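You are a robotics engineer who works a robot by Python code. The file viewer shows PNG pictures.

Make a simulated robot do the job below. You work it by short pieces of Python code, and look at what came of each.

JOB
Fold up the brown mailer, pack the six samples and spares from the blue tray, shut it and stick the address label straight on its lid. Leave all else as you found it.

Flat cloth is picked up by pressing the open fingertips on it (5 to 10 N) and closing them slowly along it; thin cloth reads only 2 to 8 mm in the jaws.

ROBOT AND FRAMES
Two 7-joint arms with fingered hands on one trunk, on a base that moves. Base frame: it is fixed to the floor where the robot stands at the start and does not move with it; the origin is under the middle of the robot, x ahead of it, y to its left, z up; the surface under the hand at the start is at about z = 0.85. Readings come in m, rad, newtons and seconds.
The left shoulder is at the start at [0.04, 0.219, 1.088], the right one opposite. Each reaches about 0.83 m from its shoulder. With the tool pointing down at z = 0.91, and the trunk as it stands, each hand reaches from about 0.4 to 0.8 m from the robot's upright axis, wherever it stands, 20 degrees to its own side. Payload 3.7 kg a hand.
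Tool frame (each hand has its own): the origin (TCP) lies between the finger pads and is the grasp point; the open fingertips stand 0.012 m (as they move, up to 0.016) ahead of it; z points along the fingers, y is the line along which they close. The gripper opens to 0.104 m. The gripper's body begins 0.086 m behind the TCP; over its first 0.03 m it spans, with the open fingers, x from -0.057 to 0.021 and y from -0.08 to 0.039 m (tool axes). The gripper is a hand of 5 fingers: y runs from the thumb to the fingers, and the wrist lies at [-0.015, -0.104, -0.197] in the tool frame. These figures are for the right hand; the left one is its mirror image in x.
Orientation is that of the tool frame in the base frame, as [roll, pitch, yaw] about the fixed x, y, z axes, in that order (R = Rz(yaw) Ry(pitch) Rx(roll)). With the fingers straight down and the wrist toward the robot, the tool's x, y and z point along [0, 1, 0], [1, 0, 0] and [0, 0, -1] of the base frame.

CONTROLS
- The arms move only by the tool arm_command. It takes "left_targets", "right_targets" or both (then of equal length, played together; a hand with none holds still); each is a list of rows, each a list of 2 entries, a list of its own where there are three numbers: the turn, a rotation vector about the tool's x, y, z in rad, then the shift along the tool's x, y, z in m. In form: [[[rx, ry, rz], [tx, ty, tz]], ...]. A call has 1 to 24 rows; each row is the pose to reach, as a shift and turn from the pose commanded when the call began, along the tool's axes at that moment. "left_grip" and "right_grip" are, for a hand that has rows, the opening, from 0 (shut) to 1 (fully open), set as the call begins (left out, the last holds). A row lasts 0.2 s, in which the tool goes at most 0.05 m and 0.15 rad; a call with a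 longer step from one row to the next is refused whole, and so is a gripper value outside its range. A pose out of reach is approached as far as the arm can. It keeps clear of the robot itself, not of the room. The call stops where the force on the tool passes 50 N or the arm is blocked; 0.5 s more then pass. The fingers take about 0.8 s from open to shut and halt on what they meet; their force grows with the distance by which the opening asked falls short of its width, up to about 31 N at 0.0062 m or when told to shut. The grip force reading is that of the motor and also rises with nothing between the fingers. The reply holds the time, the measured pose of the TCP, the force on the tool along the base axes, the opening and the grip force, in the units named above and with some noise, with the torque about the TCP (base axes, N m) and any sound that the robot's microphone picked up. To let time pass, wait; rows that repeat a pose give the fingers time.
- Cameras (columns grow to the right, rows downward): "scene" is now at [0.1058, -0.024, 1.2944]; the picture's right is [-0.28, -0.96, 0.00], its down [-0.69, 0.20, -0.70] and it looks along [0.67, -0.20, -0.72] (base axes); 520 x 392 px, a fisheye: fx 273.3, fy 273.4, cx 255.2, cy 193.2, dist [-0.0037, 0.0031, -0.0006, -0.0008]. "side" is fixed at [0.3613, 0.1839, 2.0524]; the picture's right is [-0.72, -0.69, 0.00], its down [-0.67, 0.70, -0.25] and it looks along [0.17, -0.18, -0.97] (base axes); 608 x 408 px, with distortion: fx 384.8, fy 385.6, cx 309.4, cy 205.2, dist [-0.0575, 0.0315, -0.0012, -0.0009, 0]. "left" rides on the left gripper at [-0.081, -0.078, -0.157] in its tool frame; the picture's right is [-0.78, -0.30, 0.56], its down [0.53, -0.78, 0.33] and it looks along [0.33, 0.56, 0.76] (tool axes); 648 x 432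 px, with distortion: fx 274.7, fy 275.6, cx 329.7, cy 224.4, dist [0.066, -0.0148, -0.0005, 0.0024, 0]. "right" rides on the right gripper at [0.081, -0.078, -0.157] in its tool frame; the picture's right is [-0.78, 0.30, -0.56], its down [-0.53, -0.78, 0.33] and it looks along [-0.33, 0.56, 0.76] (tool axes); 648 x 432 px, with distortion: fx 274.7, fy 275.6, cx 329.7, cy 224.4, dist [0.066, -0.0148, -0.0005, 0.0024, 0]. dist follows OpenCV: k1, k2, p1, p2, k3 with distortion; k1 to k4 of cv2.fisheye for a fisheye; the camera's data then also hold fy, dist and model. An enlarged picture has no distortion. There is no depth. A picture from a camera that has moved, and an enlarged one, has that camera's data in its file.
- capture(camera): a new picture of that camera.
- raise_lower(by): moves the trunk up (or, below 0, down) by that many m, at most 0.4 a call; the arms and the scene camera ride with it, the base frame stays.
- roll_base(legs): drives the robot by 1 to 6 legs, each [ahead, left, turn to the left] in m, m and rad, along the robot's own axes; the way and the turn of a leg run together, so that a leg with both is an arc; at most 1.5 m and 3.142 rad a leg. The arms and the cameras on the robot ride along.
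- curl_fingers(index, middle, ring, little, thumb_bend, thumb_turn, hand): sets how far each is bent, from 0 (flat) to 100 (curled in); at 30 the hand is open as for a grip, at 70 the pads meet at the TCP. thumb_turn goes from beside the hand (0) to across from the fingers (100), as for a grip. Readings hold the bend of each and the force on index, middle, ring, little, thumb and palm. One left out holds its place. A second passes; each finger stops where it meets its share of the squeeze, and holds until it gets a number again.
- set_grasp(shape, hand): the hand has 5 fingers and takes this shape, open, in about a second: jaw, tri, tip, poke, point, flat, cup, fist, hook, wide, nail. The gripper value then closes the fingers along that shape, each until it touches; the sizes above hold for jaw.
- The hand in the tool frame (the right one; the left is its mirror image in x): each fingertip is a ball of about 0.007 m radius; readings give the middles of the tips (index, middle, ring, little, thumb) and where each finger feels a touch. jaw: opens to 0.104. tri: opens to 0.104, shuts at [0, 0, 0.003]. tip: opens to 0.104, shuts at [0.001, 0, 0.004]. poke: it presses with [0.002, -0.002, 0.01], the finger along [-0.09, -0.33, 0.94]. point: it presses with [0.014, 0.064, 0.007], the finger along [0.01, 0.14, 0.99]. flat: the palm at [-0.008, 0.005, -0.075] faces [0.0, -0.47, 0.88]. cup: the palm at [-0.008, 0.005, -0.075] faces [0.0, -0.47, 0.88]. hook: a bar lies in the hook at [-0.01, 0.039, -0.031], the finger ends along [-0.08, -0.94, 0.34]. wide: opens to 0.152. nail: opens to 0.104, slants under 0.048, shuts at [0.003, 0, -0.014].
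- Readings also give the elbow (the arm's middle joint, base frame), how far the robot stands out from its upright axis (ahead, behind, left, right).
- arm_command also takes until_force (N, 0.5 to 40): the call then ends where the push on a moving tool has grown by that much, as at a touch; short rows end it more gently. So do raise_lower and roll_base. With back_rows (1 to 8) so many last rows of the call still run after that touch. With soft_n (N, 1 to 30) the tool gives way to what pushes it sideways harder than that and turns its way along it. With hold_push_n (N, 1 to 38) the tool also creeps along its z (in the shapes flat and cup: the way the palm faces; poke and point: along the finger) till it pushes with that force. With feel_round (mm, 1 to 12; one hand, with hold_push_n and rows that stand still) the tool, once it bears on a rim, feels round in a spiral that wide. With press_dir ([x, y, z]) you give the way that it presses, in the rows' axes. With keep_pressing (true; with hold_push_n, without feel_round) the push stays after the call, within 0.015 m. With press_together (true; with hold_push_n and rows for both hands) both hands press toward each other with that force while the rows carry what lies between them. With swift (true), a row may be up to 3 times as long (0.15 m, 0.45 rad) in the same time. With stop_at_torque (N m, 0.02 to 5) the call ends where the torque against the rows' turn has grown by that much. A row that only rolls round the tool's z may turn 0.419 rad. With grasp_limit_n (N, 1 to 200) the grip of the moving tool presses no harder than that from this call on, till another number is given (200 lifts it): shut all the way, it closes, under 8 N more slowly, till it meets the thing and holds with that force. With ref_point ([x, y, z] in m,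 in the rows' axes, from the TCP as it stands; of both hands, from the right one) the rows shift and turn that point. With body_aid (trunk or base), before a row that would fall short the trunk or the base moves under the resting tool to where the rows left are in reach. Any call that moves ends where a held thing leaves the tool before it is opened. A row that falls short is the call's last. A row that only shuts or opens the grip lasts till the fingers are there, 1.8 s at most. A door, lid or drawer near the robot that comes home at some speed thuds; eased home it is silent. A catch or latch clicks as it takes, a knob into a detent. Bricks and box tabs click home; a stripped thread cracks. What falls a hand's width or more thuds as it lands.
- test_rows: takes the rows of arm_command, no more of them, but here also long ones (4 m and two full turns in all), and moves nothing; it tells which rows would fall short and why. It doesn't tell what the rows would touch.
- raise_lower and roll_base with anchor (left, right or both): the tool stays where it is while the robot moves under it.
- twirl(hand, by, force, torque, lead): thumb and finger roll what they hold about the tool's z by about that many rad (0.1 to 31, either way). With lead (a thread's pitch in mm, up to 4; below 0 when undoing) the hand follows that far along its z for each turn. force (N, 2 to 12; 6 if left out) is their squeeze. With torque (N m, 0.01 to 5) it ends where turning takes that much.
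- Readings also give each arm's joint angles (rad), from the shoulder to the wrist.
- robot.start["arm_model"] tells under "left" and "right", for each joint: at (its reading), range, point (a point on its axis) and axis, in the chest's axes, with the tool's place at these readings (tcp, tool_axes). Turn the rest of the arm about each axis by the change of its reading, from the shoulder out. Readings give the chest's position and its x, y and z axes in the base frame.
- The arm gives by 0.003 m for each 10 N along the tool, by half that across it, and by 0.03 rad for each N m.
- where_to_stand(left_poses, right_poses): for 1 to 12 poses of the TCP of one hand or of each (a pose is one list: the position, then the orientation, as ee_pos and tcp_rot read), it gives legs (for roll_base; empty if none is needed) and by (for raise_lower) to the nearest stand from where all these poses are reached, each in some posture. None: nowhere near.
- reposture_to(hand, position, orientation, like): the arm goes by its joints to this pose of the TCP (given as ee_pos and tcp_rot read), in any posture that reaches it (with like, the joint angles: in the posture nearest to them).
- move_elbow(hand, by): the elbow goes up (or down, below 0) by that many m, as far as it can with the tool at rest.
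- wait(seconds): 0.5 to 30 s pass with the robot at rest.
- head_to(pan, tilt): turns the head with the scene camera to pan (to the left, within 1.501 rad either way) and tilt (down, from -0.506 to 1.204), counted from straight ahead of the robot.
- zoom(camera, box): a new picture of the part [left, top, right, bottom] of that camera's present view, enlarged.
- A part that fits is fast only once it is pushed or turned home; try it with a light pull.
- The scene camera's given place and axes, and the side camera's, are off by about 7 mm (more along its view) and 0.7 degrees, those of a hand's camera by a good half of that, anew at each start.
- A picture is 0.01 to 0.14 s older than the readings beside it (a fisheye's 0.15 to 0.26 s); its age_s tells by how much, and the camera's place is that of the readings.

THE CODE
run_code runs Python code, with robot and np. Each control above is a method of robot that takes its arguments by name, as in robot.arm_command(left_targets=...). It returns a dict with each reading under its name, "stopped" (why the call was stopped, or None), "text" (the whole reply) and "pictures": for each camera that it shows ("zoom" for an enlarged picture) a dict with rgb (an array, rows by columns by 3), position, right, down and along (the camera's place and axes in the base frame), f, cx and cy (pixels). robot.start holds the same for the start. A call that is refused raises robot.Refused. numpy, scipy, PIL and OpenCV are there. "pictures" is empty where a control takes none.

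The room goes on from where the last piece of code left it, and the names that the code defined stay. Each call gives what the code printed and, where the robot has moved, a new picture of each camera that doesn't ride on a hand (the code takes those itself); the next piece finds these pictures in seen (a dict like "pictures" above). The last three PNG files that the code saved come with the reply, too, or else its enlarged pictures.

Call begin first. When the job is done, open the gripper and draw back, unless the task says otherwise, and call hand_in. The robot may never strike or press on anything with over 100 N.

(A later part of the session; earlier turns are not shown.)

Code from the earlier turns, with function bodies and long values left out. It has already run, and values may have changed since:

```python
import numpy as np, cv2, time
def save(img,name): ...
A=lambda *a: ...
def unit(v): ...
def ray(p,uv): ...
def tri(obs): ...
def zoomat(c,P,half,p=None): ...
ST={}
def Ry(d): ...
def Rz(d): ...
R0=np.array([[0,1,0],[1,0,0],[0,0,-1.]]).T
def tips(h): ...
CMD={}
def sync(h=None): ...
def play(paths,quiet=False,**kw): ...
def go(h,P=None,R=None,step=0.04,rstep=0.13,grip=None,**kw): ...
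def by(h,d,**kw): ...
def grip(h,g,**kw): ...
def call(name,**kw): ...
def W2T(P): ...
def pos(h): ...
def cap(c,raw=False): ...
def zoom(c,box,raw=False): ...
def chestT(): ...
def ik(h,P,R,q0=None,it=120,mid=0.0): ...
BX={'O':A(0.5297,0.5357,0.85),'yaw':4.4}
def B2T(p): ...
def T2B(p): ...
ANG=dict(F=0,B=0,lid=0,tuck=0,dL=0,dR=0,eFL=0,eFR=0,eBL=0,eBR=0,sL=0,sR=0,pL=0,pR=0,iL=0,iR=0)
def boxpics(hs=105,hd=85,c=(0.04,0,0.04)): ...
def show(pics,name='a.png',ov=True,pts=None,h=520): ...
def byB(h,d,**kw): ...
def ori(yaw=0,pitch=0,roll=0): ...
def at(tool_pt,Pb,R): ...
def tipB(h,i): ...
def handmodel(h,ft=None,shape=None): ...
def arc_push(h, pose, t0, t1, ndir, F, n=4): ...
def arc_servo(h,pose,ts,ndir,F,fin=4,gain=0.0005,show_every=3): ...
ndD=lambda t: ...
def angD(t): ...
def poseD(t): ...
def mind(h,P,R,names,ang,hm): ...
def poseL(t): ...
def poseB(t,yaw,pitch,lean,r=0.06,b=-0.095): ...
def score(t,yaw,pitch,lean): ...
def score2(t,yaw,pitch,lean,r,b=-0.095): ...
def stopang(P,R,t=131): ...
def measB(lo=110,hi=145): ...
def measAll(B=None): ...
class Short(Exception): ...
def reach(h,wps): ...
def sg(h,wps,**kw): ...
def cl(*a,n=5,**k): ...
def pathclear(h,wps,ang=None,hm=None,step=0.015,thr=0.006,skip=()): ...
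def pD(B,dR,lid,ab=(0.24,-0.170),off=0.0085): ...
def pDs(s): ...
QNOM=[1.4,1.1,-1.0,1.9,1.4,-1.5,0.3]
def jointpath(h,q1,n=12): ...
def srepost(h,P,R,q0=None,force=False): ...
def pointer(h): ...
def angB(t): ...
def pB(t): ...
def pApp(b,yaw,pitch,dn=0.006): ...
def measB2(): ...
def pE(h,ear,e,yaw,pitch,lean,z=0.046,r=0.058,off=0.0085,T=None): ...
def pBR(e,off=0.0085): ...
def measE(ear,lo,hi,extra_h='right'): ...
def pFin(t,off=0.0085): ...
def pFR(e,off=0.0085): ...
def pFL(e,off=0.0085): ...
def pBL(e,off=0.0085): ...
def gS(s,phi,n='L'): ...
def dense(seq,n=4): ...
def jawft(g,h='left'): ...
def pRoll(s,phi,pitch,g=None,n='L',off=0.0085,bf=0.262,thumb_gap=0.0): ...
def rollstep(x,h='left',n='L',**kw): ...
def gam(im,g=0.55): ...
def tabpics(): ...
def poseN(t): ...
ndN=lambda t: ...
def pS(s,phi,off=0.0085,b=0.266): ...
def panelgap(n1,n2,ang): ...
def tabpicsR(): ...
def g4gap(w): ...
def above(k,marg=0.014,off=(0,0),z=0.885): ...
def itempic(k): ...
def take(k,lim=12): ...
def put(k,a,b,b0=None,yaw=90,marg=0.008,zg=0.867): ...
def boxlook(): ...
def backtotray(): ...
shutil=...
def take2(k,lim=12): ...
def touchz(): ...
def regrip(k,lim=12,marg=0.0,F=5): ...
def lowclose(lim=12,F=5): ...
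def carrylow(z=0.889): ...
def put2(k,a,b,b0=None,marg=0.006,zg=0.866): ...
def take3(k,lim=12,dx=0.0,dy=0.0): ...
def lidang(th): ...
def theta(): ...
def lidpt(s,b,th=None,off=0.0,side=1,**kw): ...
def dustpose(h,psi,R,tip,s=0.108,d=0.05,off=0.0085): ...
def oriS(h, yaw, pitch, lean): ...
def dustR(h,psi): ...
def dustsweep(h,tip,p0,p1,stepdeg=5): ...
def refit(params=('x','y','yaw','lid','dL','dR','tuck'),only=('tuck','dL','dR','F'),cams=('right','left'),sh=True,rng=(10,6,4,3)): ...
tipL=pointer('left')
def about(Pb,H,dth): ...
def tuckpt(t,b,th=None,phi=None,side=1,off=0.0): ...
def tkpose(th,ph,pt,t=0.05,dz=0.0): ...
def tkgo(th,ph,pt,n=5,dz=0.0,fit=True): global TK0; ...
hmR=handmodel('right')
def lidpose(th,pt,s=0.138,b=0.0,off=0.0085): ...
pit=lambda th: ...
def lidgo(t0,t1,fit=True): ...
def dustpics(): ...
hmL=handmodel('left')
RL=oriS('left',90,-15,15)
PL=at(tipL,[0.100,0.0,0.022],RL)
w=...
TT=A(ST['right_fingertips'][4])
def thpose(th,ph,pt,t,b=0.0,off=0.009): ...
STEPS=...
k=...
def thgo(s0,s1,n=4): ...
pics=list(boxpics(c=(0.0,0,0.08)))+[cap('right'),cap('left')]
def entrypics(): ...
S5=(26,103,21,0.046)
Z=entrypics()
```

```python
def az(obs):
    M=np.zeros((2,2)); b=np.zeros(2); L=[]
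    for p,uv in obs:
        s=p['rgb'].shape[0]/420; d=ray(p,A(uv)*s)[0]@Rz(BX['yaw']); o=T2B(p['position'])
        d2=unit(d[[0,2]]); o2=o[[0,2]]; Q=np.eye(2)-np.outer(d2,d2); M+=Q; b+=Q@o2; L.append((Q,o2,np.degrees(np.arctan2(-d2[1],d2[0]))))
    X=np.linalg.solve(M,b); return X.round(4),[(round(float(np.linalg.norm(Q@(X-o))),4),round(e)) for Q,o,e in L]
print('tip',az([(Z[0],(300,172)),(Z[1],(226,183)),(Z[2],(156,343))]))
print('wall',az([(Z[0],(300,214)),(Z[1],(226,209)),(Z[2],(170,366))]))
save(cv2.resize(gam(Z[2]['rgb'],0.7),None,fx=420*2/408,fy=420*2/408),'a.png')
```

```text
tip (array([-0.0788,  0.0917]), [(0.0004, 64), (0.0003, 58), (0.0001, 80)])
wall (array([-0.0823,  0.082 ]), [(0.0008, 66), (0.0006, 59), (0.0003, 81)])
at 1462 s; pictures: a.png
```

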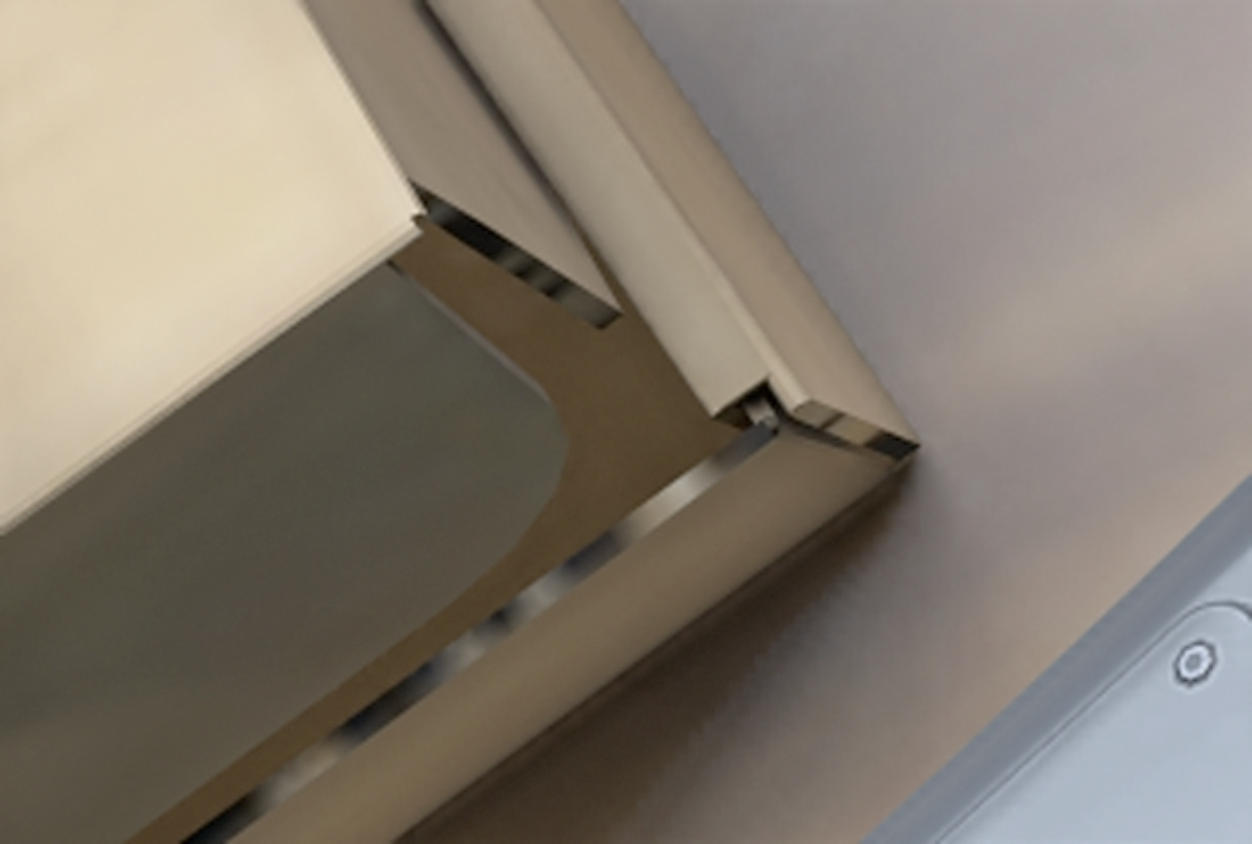

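```python
for k in range(6):
    byB('right',[-0.0002 if k<3 else -0.0008,0,-0.004],quiet=True)
    call('wait',seconds=0.5); f=W2T(ST['right_mean force'])@Rz(BX['yaw'])
    print(k,f.round(1),ST['right_finger forces'],tipB('right',4),ST['left_finger forces'][0])
    if f[2]>5: break
Z=entrypics()
```

```text
0 [-2.4 -0.6  1.2] [0.1, 0.0, 0.0, 0.1, 2.1, 0.0] [-0.0787  0.0011  0.1026] 0.8
1 [-2.5 -0.8  1.6] [0.1, 0.0, 0.0, 0.0, 2.2, 0.0] [-0.0788  0.0006  0.0981] 1.0
2 [-2.1 -0.3  0.9] [0.0, 0.0, 0.0, 0.0, 1.9, 0.1] [-0.0776 -0.0002  0.0938] 0.9
3 [-2.1 -0.2  1. ] [0.0, 0.0, 0.0, 0.0, 2.1, 0.0] [-0.0798  0.0009  0.0904] 1.0
4 [-2.1  0.3  0.6] [0.0, 0.0, 0.0, 0.0, 1.9, 0.0] [-0.079  -0.0003  0.0877] 0.9
5 [-1.6  0.4  1. ] [0.0, 0.0, 0.0, 0.0, 2.1, 0.0] [-0.0803 -0.0003  0.0827] 0.9
at 1472 s; pictures: scene, side, c.png
```

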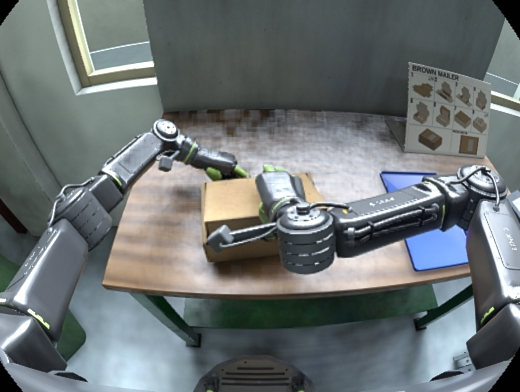

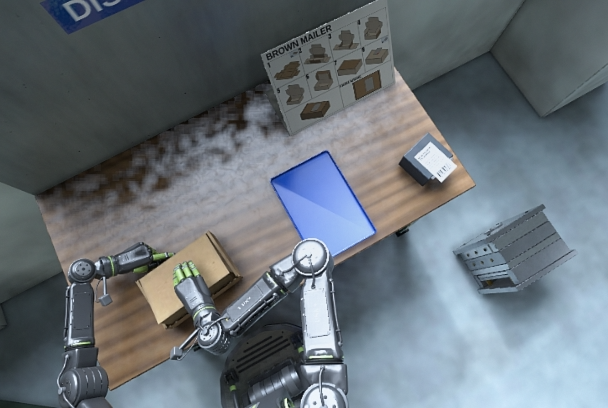

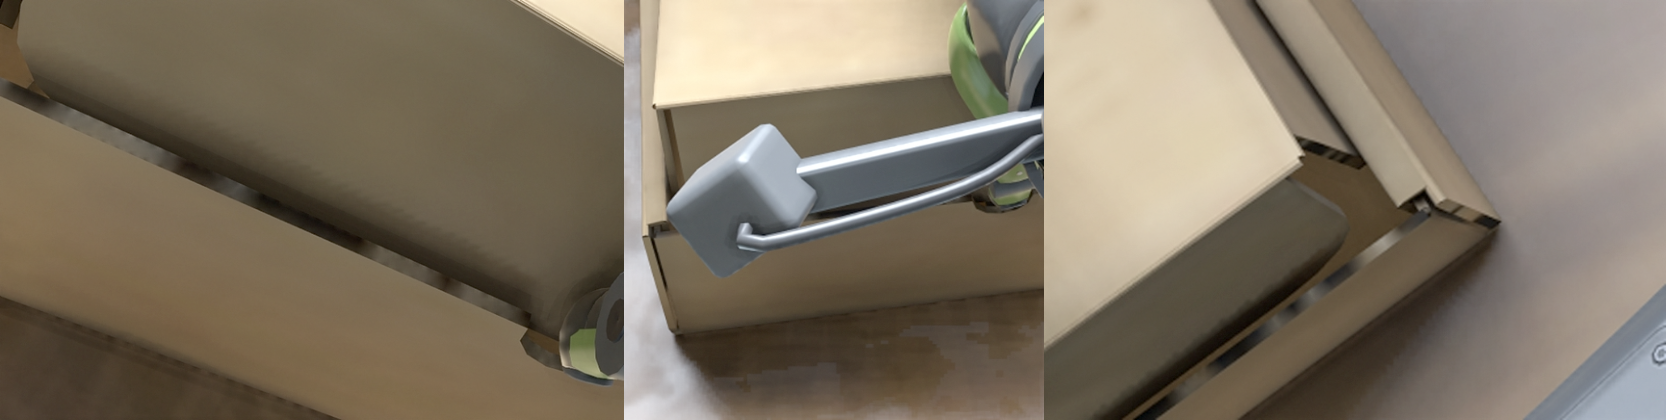

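```python
print(ST['right_bend'],T2B(tips('right')))
for c in (40,47,52,56,60):
    call('curl_fingers',hand='right',index=c,middle=c,ring=c,little=c)
    print(c,T2B(tips('right'))[[0,1,2,4]].round(4).tolist(),ST['right_finger forces'])
    if max(ST['right_finger forces'][:3])>0.5: break
Z=entrypics()
```

```text
[31.0, 30.0, 30.0, 32.0, 38.0, 97.0] [[ 0.0265  0.0057  0.1216]
 [ 0.0285 -0.0113  0.1213]
 [ 0.0274 -0.0284  0.1247]
 [ 0.0189 -0.0433  0.1411]
 [-0.0803 -0.0003  0.0827]]
40 [[0.0177, 0.0055, 0.1176], [0.0162, -0.0111, 0.1169], [0.0152, -0.0272, 0.1205], [-0.0793, 0.0002, 0.0834]] [0.1, 0.0, 0.1, 0.0, 2.3, 0.1]
47 [[0.0082, 0.0058, 0.114], [0.0082, -0.0113, 0.1133], [0.0076, -0.0276, 0.1176], [-0.0793, 0.0002, 0.0834]] [0.0, 0.1, 0.1, 0.0, 2.3, 0.0]
52 [[-0.0008, 0.0059, 0.1117], [-0.0055, -0.0113, 0.1117], [0.0009, -0.0279, 0.1156], [-0.0796, 0.0002, 0.083]] [0.0, 2.6, 0.1, 0.0, 2.3, 0.0]
at 1478 s; pictures: scene, side, c.png
```

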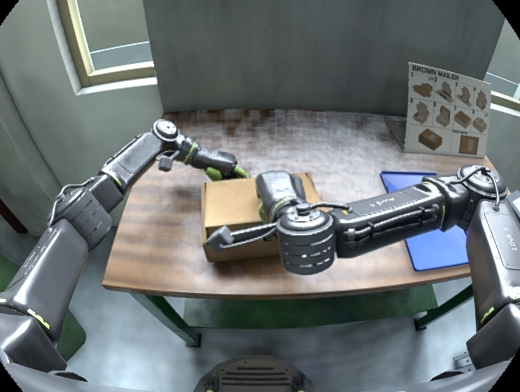

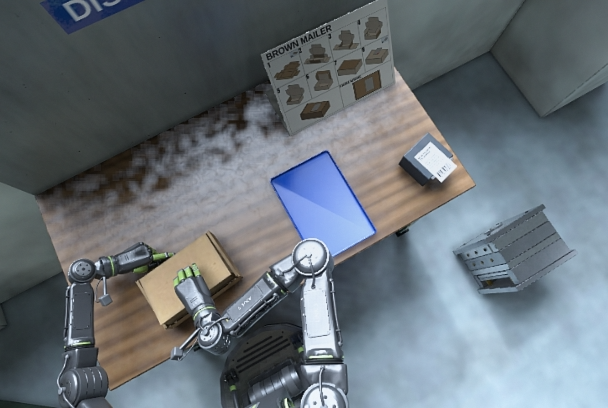

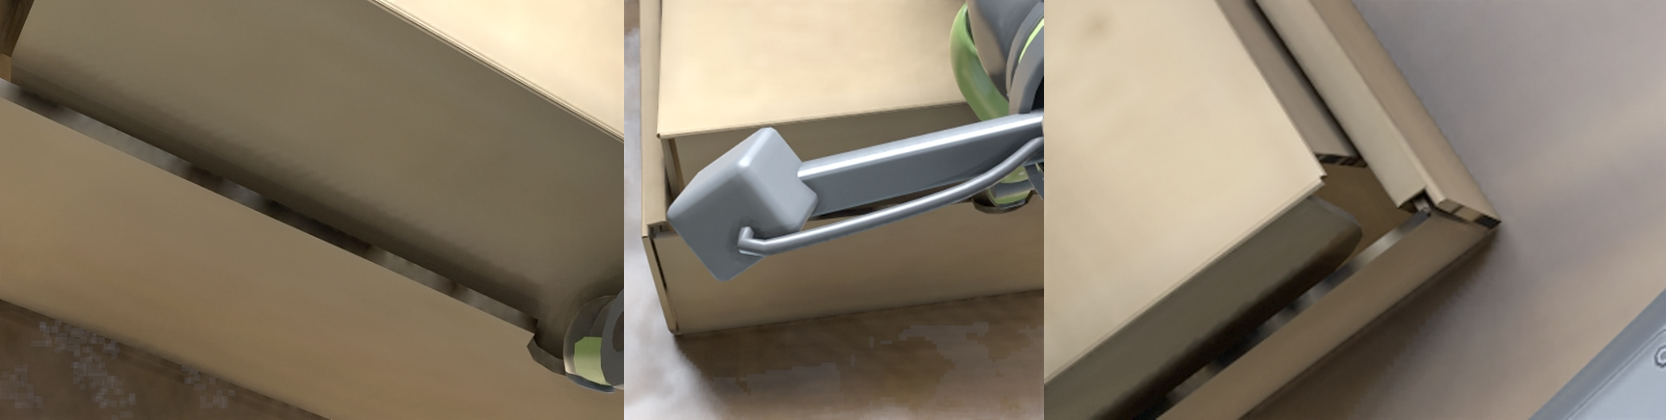

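```python
ft=A(ST['right_fingertips']); FM=ft[1]; c0=tipB('right',1)
path=[]
for k in range(1,7):
    R=ori(0,21-14*k/6); path.append((at(FM,c0+A(-0.014*k/6,0,0.0),R),R))
play({'right':path},quiet=True); print(T2B(tips('right'))[[0,1,2,4]].round(4).tolist(),ST['right_finger forces'])
for k in range(12):
    byB('right',[-0.0007,0,-0.003],quiet=True)
    call('wait',seconds=0.5); f=W2T(ST['right_mean force'])@Rz(BX['yaw'])
    print(k,f.round(1),ST['right_finger forces'],tipB('right',1),tipB('right',4))
    if f[2]>9 or tipB('right',1)[2]<0.0835: break
Z=entrypics()
```

```text
[[-0.0137, 0.0051, 0.1117], [-0.0137, -0.0119, 0.1111], [-0.0137, -0.0283, 0.115], [-0.098, -0.001, 0.1033]] [0.1, 0.0, 0.0, 0.0, 0.1, 0.0]
0 [0.9 0.  2.4] [0.0, 0.6, 0.1, 0.1, 0.0, 0.0] [-0.015  -0.0116  0.1074] [-0.0973 -0.0005  0.0991]
1 [ 1.3 -0.3  2.4] [0.1, 2.6, 0.1, 0.0, 0.2, 0.1] [-0.0171 -0.0104  0.1065] [-0.0967 -0.0004  0.0978]
2 [1.2 0.1 2.4] [0.0, 2.4, 0.0, 0.0, 0.0, 0.0] [-0.0211 -0.0114  0.1051] [-0.0981 -0.002   0.095 ]
3 [-0.3  0.1  1.6] [1.5, 0.0, 0.0, 0.1, 0.0, 0.0] [-0.0052 -0.0108  0.1004] [-0.1    -0.0009  0.0915]
4 [ 1.3 -0.1  2.4] [2.0, 0.1, 0.0, 0.0, 0.0, 0.0] [-0.0057 -0.0114  0.0972] [-0.1005 -0.0015  0.0881]
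5 [ 0.5 -0.   1. ] [0.1, 0.0, 0.1, 0.0, 0.0, 0.1] [-0.0063 -0.0114  0.0941] [-0.1011 -0.0015  0.0855]
6 [ 0.5 -0.2  2.3] [0.9, 0.1, 0.0, 0.0, 0.0, 0.1] [-0.006  -0.0105  0.0908] [-0.1007 -0.0005  0.0821]
7 [-0.3 -0.2  1. ] [0.0, 0.0, 0.0, 0.0, 0.0, 0.0] [-0.0074 -0.0109  0.0869] [-0.1021 -0.0009  0.0782]
8 [ 0.6 -0.3  1.7] [0.2, 0.1, 0.1, 0.1, 0.1, 0.1] [-0.008  -0.0101  0.084 ] [-0.1027 -0.0001  0.0753]
9 [ 1.8 -1.1  5.7] [3.8, 0.0, 0.0, 0.1, 0.0, 0.0] [-0.0091 -0.0101  0.0833] [-0.1024  0.0003  0.0736]
at 1492 s; pictures: scene, side, c.png
```

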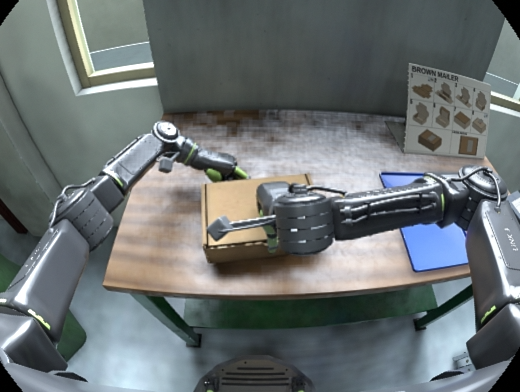

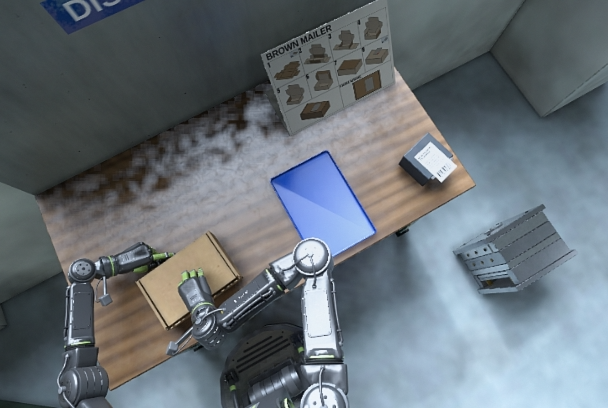

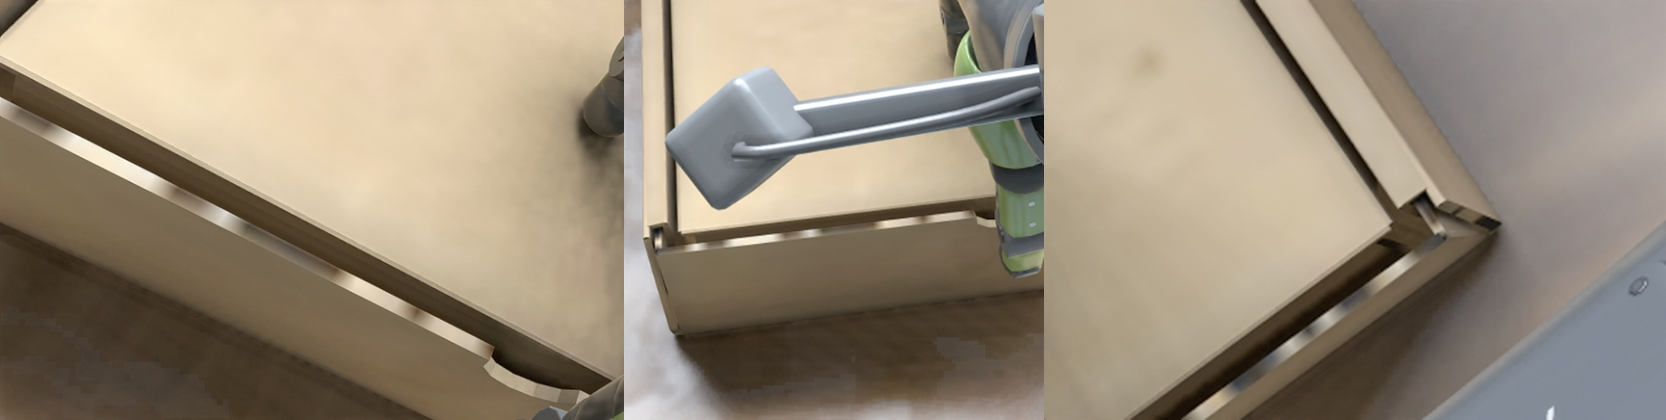

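```python
by('right',[0,0,0.03],step=0.005)
sg('right',[(A(0.45,0.36,1.00),ori(60,0))],step=0.03)
call('wait',seconds=3)
ANG.update(lid=90,tuck=86,B=90,F=86,dL=89,dR=89)
z=zoomat('right',B2T([0,-0.06,0.06]),130); z2=zoomat('left',B2T([0,0.12,0.07]),300)
show([z,z2],'b.png',ov=False,h=432)
pics=boxpics(hs=70,hd=55,c=(0,0,0.05)); show(pics,ov=False)
```

```text
R p=[0.4701 0.5559 0.9596] f=[0.3 0.4 1.2] gap=0.0705 gf=0.1 ff=[0.0, 0.0, 0.0, 0.1, 0.1, 0.0]
R p=[0.4502 0.36   1.    ] f=[0.8 1.2 0.3] gap=0.0705 gf=0.0 ff=[0.1, 0.1, 0.1, 0.0, 0.0, 0.0]
at 1499 s; pictures: scene, side, b.png, a.png
```

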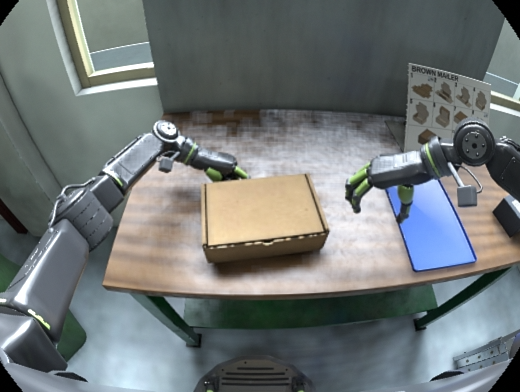

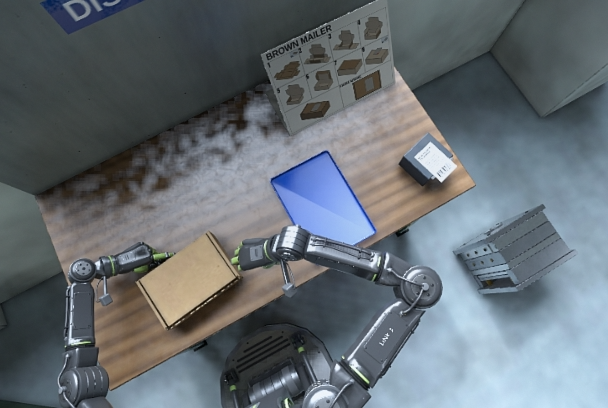

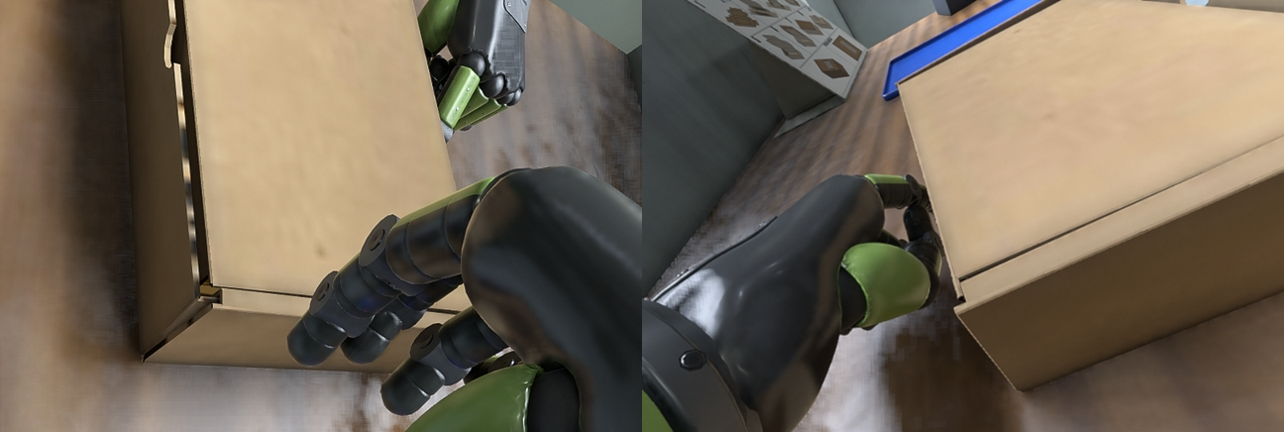

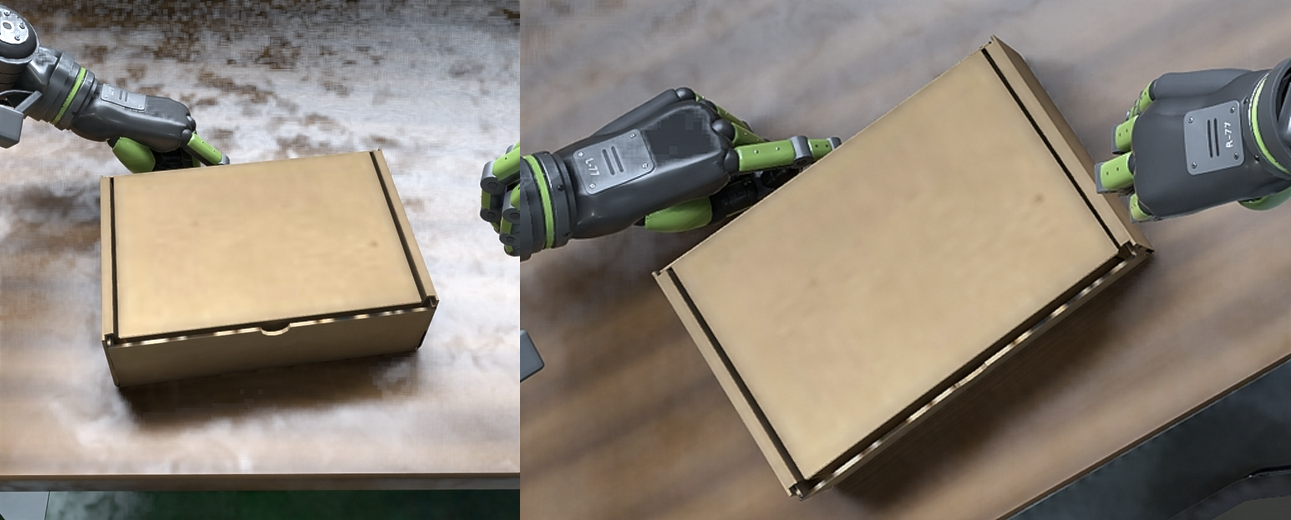

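```python
call('set_grasp',shape='jaw',hand='right'); grip('right',1.0,quiet=True); TT=A(ST['right_fingertips'][4])
R=ori(0,22)
w=[(at(TT,[-0.115,-0.03,0.13],R),R),(at(TT,[-0.105,-0.025,0.066],R),R)]
print(pathclear('right',w+[(at(TT,[-0.089,-0.025,0.066],R),R)],thr=0.01),reach('right',w))
sg('right',w,step=0.025)
for k in range(14):
    byB('right',[0.0013,0,0],quiet=True)
    print(k,tipB('right',4),ST['right_finger forces'][4],ST['left_finger forces'][0])
    if ST['right_finger forces'][4]>3.5: break
Z=entrypics(); shutil.copy('c.png','b.png')
byB('right',[-0.02,0,0],step=0.005,quiet=True)
call('wait',seconds=2); Z=entrypics()
```

```text
{'thumb|F': -6.5, 'thumb|tuck': 3.2, 'thumbM|F': 4.6, 'thumb|lid': 7.5} (True, 'every row is in reach')
R p=[0.4737 0.5305 0.94  ] f=[-0.4 -0.8 -0.2] gap=0.0973 gf=0.0 ff=[0.0, 0.0, 0.0, 0.1, 0.1, 0.0]
0 [-0.1039 -0.0259  0.0665] 0.0 0.6
1 [-0.1034 -0.0259  0.066 ] 0.0 0.7
2 [-0.1028 -0.0253  0.0659] 0.1 0.7
3 [-0.1012 -0.0259  0.0663] 0.0 0.7
4 [-0.0991 -0.026   0.0653] 0.1 0.7
5 [-0.0977 -0.0238  0.0659] 0.0 0.7
6 [-0.0957 -0.026   0.0661] 0.0 0.7
7 [-0.0951 -0.0265  0.0667] 0.2 0.7
8 [-0.0921 -0.0245  0.0668] 0.3 0.8
9 [-0.0913 -0.0248  0.0665] 0.3 0.8
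10 [-0.0897 -0.0242  0.0659] 0.5 0.6
11 [-0.0889 -0.0252  0.0661] 0.4 0.5
12 [-0.088  -0.0234  0.0669] 0.7 0.6
13 [-0.0884 -0.0239  0.0666] 1.3 0.8
at 1515 s; pictures: scene, side, b.png, c.png
```

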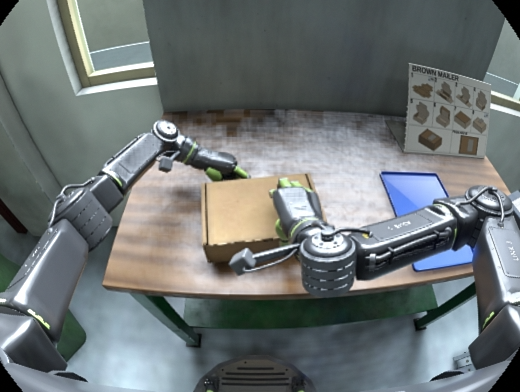

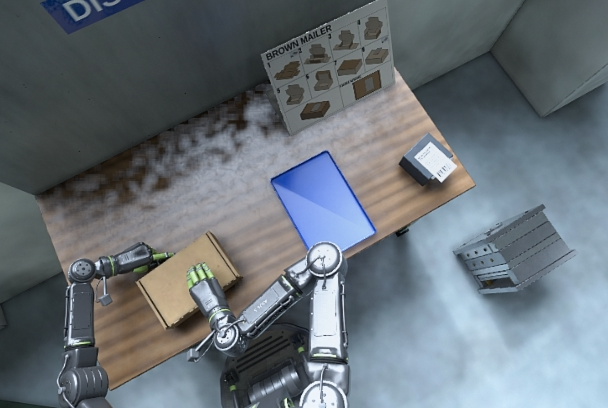

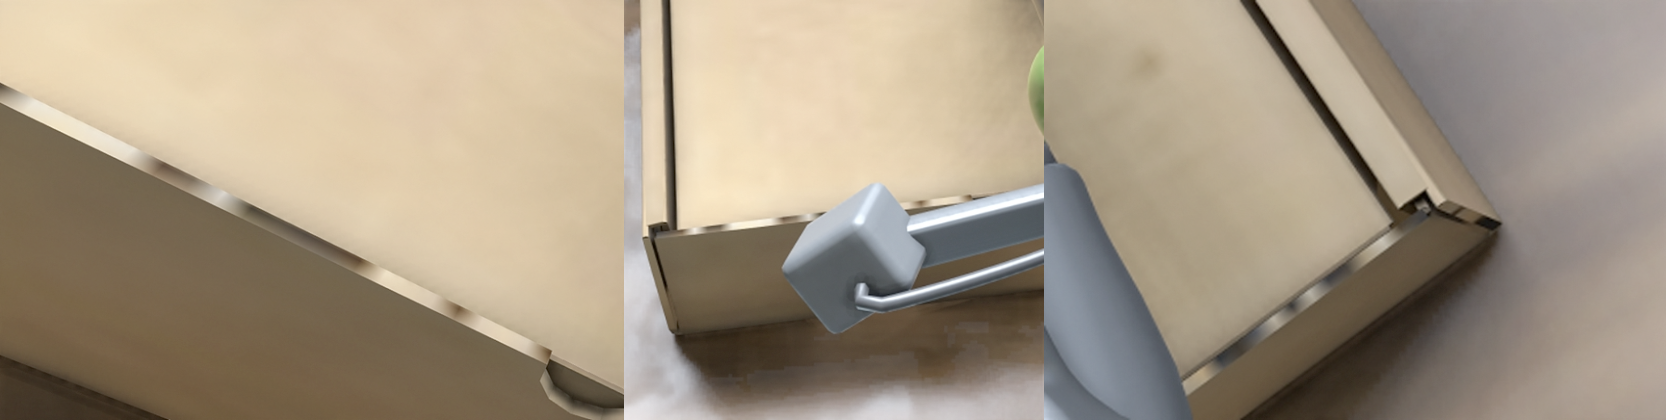

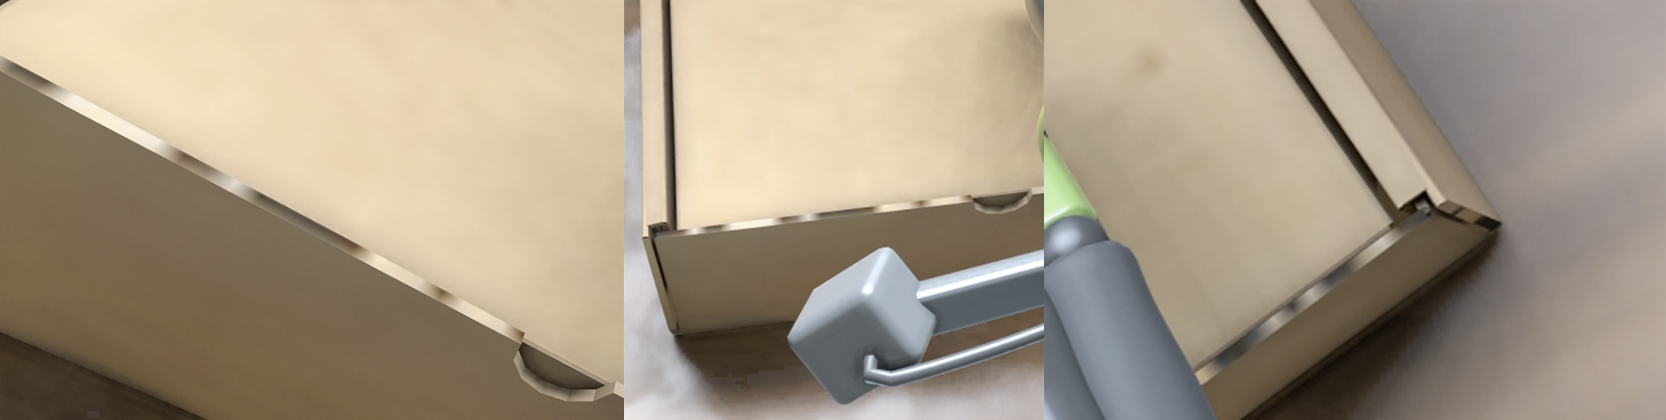

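```python
sg('right',[(CMD['right'][0]+A(-0.005,0,0.06),None),(A(0.45,0.36,1.03),ori(35,0))],step=0.03)
byB('left',[0.012,0,0],quiet=True)
sg('left',[(at(tipL,[0.112,0.06,0.10],RL),RL),(at(tipL,[0.05,0.20,0.19],oriS('left',60,0,10)),oriS('left',60,0,10)),(A(0.46,0.80,1.06),Rz(-30)@R0)],step=0.03)
ANG.update(F=91,lid=90.5,B=90)
pics=boxpics(hs=70,hd=55,c=(0,0,0.05)); show(pics,'c.png',ov=False)
print(chestT()[0])
call('roll_base',legs=[[-0.10,0,0],[0.0,-0.58,0.0]]); sync()
print(chestT()[0],pos('left'),pos('right'))
z=zoomat('scene',A(0.85,-0.03,0.97),60); save(gam(z['rgb'],0.9),'b.png')
z=zoomat('scene',A(0.46,-0.25,0.92),50); z2=zoomat('side',A(0.46,-0.25,0.92),45); show([z,z2],'a.png',ov=False)
```

```text
R p=[0.4518 0.3591 1.0299] f=[0.6 0.4 0. ] gap=0.1014 gf=0.1 ff=[0.0, 0.0, 0.0, 0.0, 0.0, 0.0]
L p=[0.4613 0.7993 1.0598] f=[-0.5 -0.6 -0.4] gap=0.0275 gf=0.0 ff=[0.1, 0.0, 0.1, 0.0, 0.0, 0.0]
[0.0508 0.578  1.1869]
[-0.0538 -0.002   1.186 ] [0.3555 0.2197 1.0598] [ 0.3457 -0.2195  1.0304]
at 1528 s; pictures: scene, side, c.png, b.png, a.png
```

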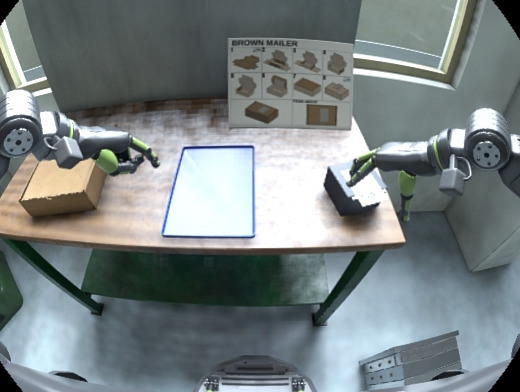

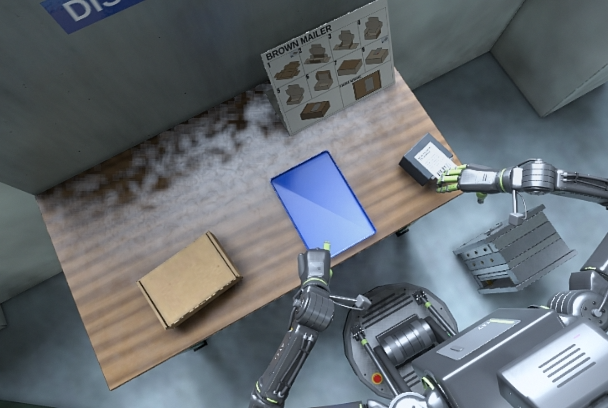

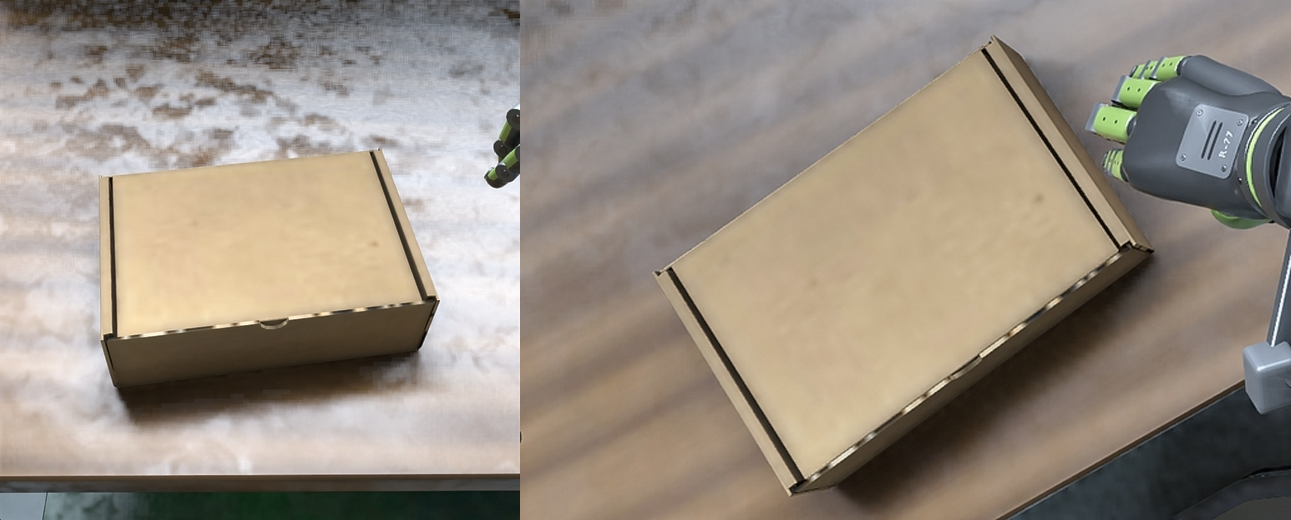

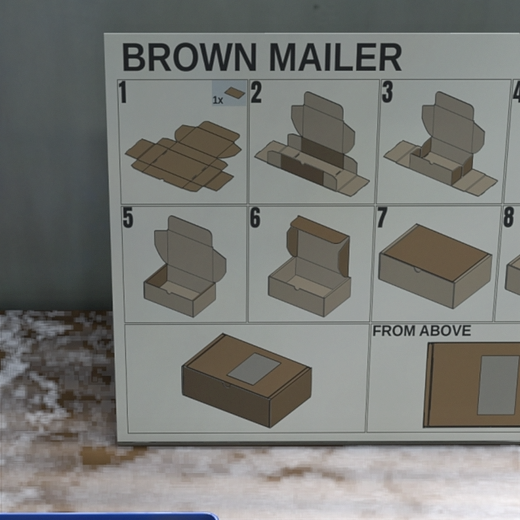

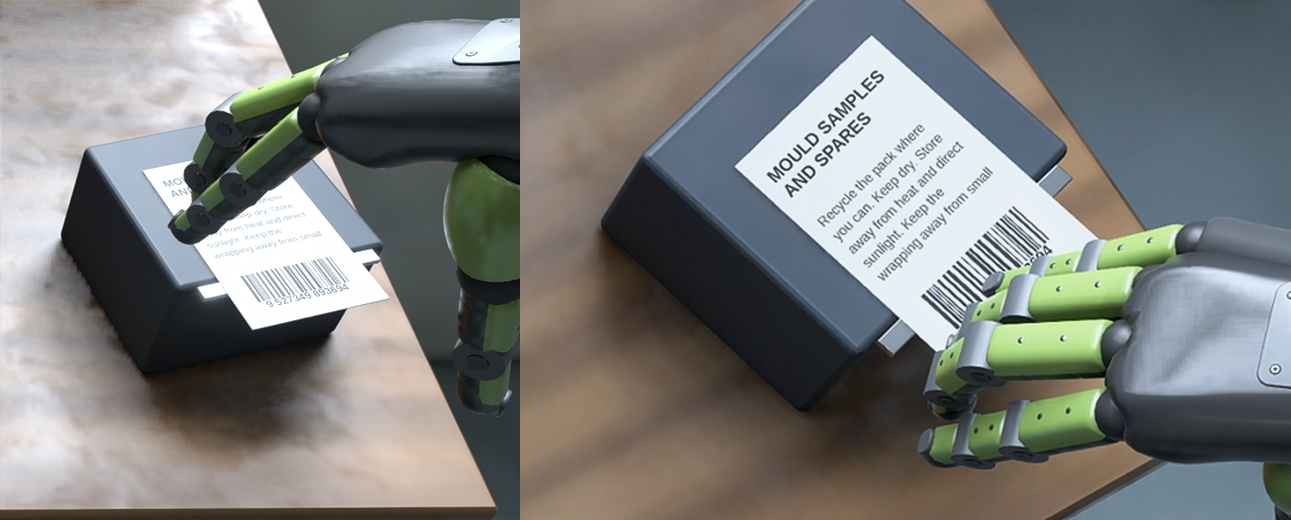

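```python
sg('right',[(A(0.36,-0.42,1.06),Rz(35)@R0)],step=0.03)
zb=zoom('scene',[280,68,360,135]); save(gam(zb['rgb'],0.8),'b.png')
LZ=[zoomat('scene',A(0.46,-0.25,0.92),45),zoomat('side',A(0.46,-0.25,0.92),45),zoomat('right',A(0.46,-0.25,0.92),120)]
print([z['rgb'].shape for z in LZ])
show(LZ,'a.png',ov=False,h=500)
```

```text
R p=[ 0.3623 -0.4235  1.062 ] f=[ 0.3  0.1 -0.3] gap=0.1014 gf=0.0 ff=[0.0, 0.1, 0.1, 0.1, 0.0, 0.0]
[(520, 520, 3), (410, 608, 3), (436, 648, 3)]
at 1530 s; pictures: scene, side, b.png, a.png
```

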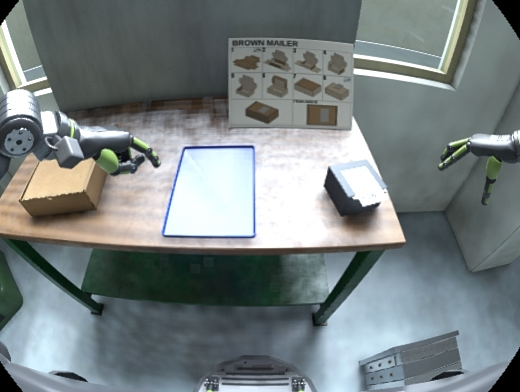

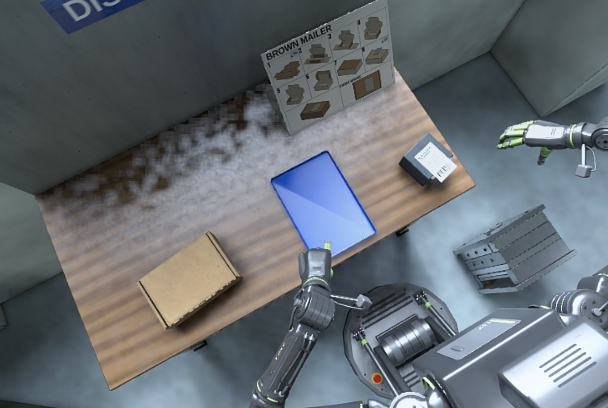

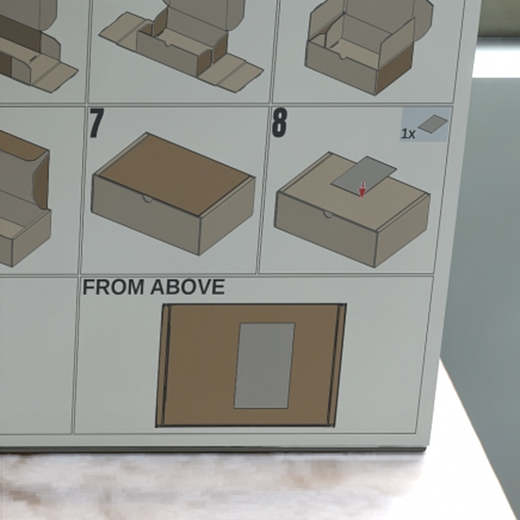

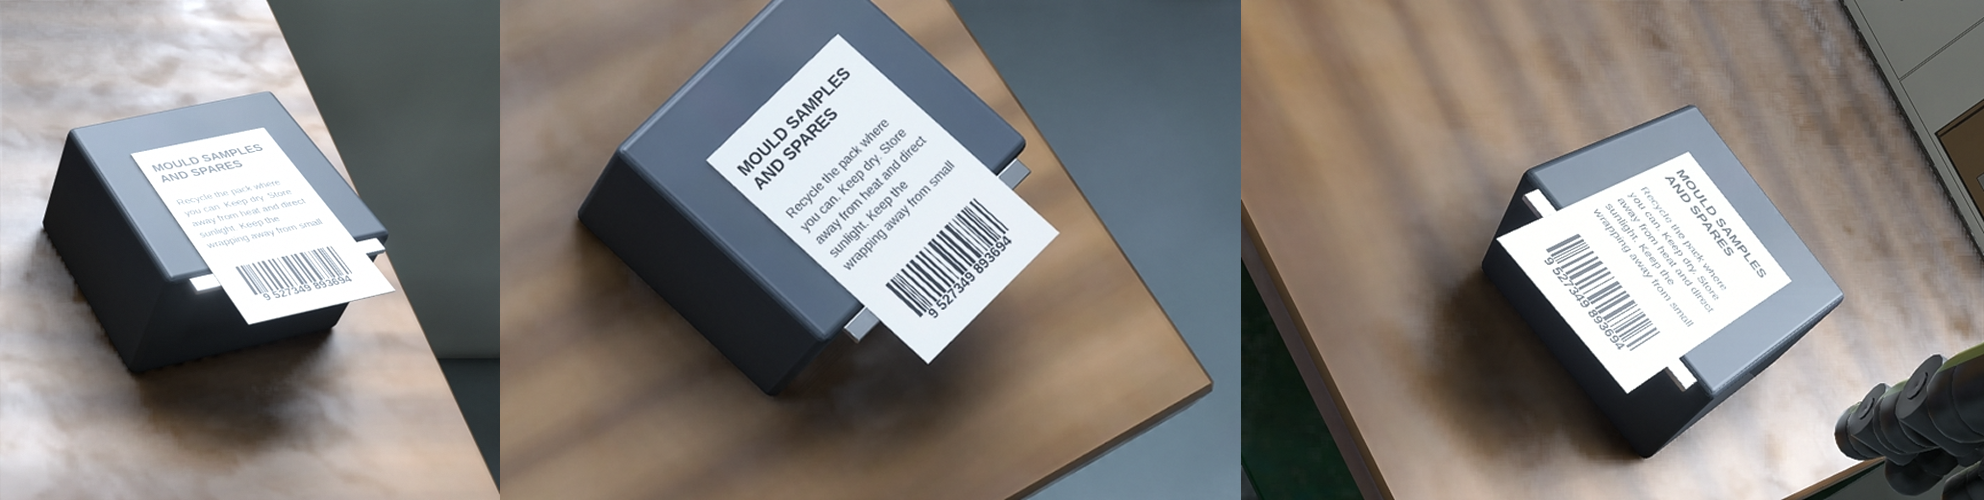

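```python
sc=[520/500,410/500,436/500]; ox=[0,500,1241]
def T3(pts): return tri([(LZ[i],(A(p)-A(ox[i],0))*sc[i]) for i,p in enumerate(pts) if p is not None])
LC={}
for n,pts in {'farL':[(130,152),(706,159),(1690,152)],'farR':[(265,128),(838,34),(1792,281)],'nearL':[(247,324),(928,364),(1496,238)],'nearR':[(396,292),(1059,233),(1628,392)],
              'barL':[(194,292),(858,337),(1523,193)],'barR':[(386,251),(1029,172),(1688,391)],'topFL':[(172,278),(825,338),(1528,170)],'topFR':[(384,235),(1023,145),(1710,393)]}.items():
    X,e=T3(pts); LC[n]=X; print(n,X.round(4),e)
ax=(LC['farL']+LC['farR']-LC['nearL']-LC['nearR'])/2; print('len',np.linalg.norm(ax),'yaw',np.degrees(np.arctan2(ax[1],ax[0])),'w',np.linalg.norm(LC['farL']-LC['farR']),np.linalg.norm(LC['nearL']-LC['nearR']))
Hm=cv2.getPerspectiveTransform(np.float32([[162.5,303.5],[347,303.5],[334.5,427],[156,427]]),np.float32([[0,0],[253,0],[253,167],[0,167]]))
print(cv2.perspectiveTransform(np.float32([[[240,323],[295,323],[288,408],[234,408]]]),Hm))
save(cv2.warpPerspective(gam(zb['rgb'],0.7),np.array([[3,0,30],[0,3,30],[0,0,1.]])@Hm,(820,560),flags=cv2.INTER_CUBIC),'a.png')
```

```text
farL [ 0.5216 -0.2126  0.9274] [0.0003, 0.0006, 0.0009]
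farR [ 0.5405 -0.286   0.9272] [0.0009, 0.001, 0.0009]
nearL [ 0.4109 -0.2417  0.9274] [0.0001, 0.001, 0.0011]
nearR [ 0.4308 -0.3151  0.9273] [0.001, 0.0011, 0.0008]
barL [ 0.4319 -0.2238  0.9259] [0.0008, 0.0022, 0.0015]
barR [ 0.458  -0.321   0.9247] [0.001, 0.0007, 0.0003]
topFL [ 0.4383 -0.2139  0.9268] [0.0007, 0.001, 0.0011]
topFR [ 0.4684 -0.3246  0.9243] [0.0003, 0.0006, 0.0005]
len 0.11395686523652744 yaw 14.806921343229575 w 0.07575474561848332 0.07609466672847527
[[[108.2368  25.6426]
  [184.0462  25.6426]
  [184.7198 140.5807]
  [108.5758 140.5807]]]
at 1530 s; pictures: a.png
```

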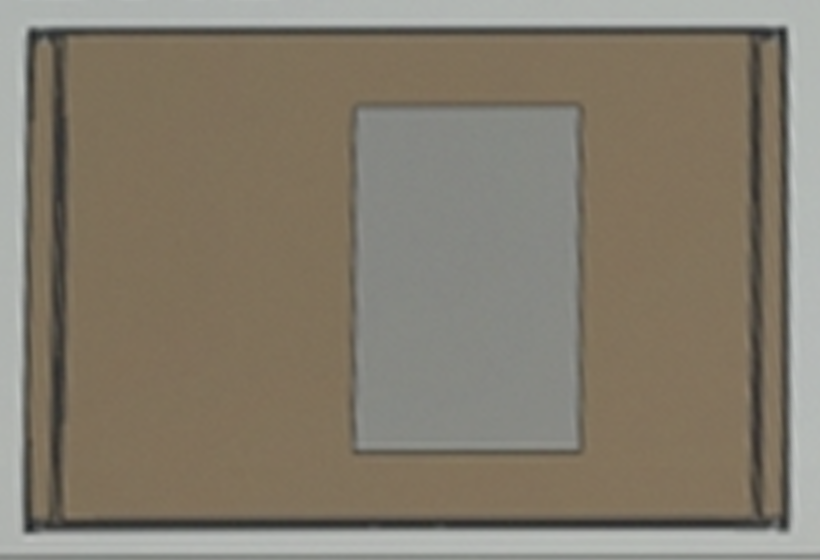

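```python
call('roll_base',legs=[[-0.07,0.0,0.0]],anchor='right'); sync()
call('set_grasp',shape='tri',hand='right'); grip('right',0.0,quiet=True,grasp_limit_n=7); call('wait',seconds=0.6); print('shut',ST['right_fingertips'],ST['right_touch'])
grip('right',0.26,quiet=True); print(ST['right_fingertips'],ST['right_finger_gap'])
LY=14.8; LD=Rz(LY)@A(1,0,0); LN=(LC['nearL']+LC['nearR'])/2; LN[2]=0.9273
def labR(pt): return Rz(LY)@Ry(-pt)@R0
PG=A(0,-0.001,0.003)
for pt in (85,80):
    R=labR(pt); Pg=LN+LD*0.011-R@PG
    w=[(Pg-LD*0.05+A(0,0,0.10),labR(40)),(Pg-LD*0.05+A(0,0,0.02),R),(Pg-LD*0.04,R),(Pg,R)]
    print(pt,reach('right',w))
    N,Q,r=handmodel('right'); W=Pg+Q@R.T
    d=np.where(W[:,0]>0.353,W[:,2]-0.85,np.hypot(0.353-W[:,0],np.maximum(W[:,2]-0.85,0)))-r
    print({str(n):round(float(d[N==n].min()),3) for n in ('thumbP','palm','cuff','wrist','cam','littleM')})
    print(ik('right',Pg,R,q0=QNOM,mid=0.1))
```

```text
shut [[0.0092, 0.0192, 0.0037], [-0.0089, 0.0033, 0.0042], [-0.0246, -0.0065, -0.0548], [-0.0368, -0.0071, -0.0621], [0.0002, -0.0153, 0.0024]] [None, None, None, None, [-0.0004, -0.0532, 0.0008]]
[[0.0088, 0.0198, 0.0037], [-0.0085, 0.02, 0.0041], [-0.0246, -0.0065, -0.0548], [-0.0368, -0.0071, -0.0621], [0.0005, -0.0207, 0.003]] 0.0246
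85 (True, 'every row is in reach')
{'thumbP': 0.029, 'palm': 0.046, 'cuff': 0.038, 'wrist': 0.076, 'cam': 0.079, 'littleM': 0.073}
(array([ 0.081 ,  0.0795,  0.2966,  1.4274, -0.6328,  0.8065,  0.8398]), 2.250730520834527e-05)
80 (True, 'every row is in reach')
{'thumbP': 0.034, 'palm': 0.056, 'cuff': 0.047, 'wrist': 0.083, 'cam': 0.087, 'littleM': 0.077}
(array([ 0.0453,  0.1204,  0.258 ,  1.5163, -0.6922,  0.6763,  0.9303]), 1.895307677974048e-05)
at 1539 s; pictures: scene, side
```

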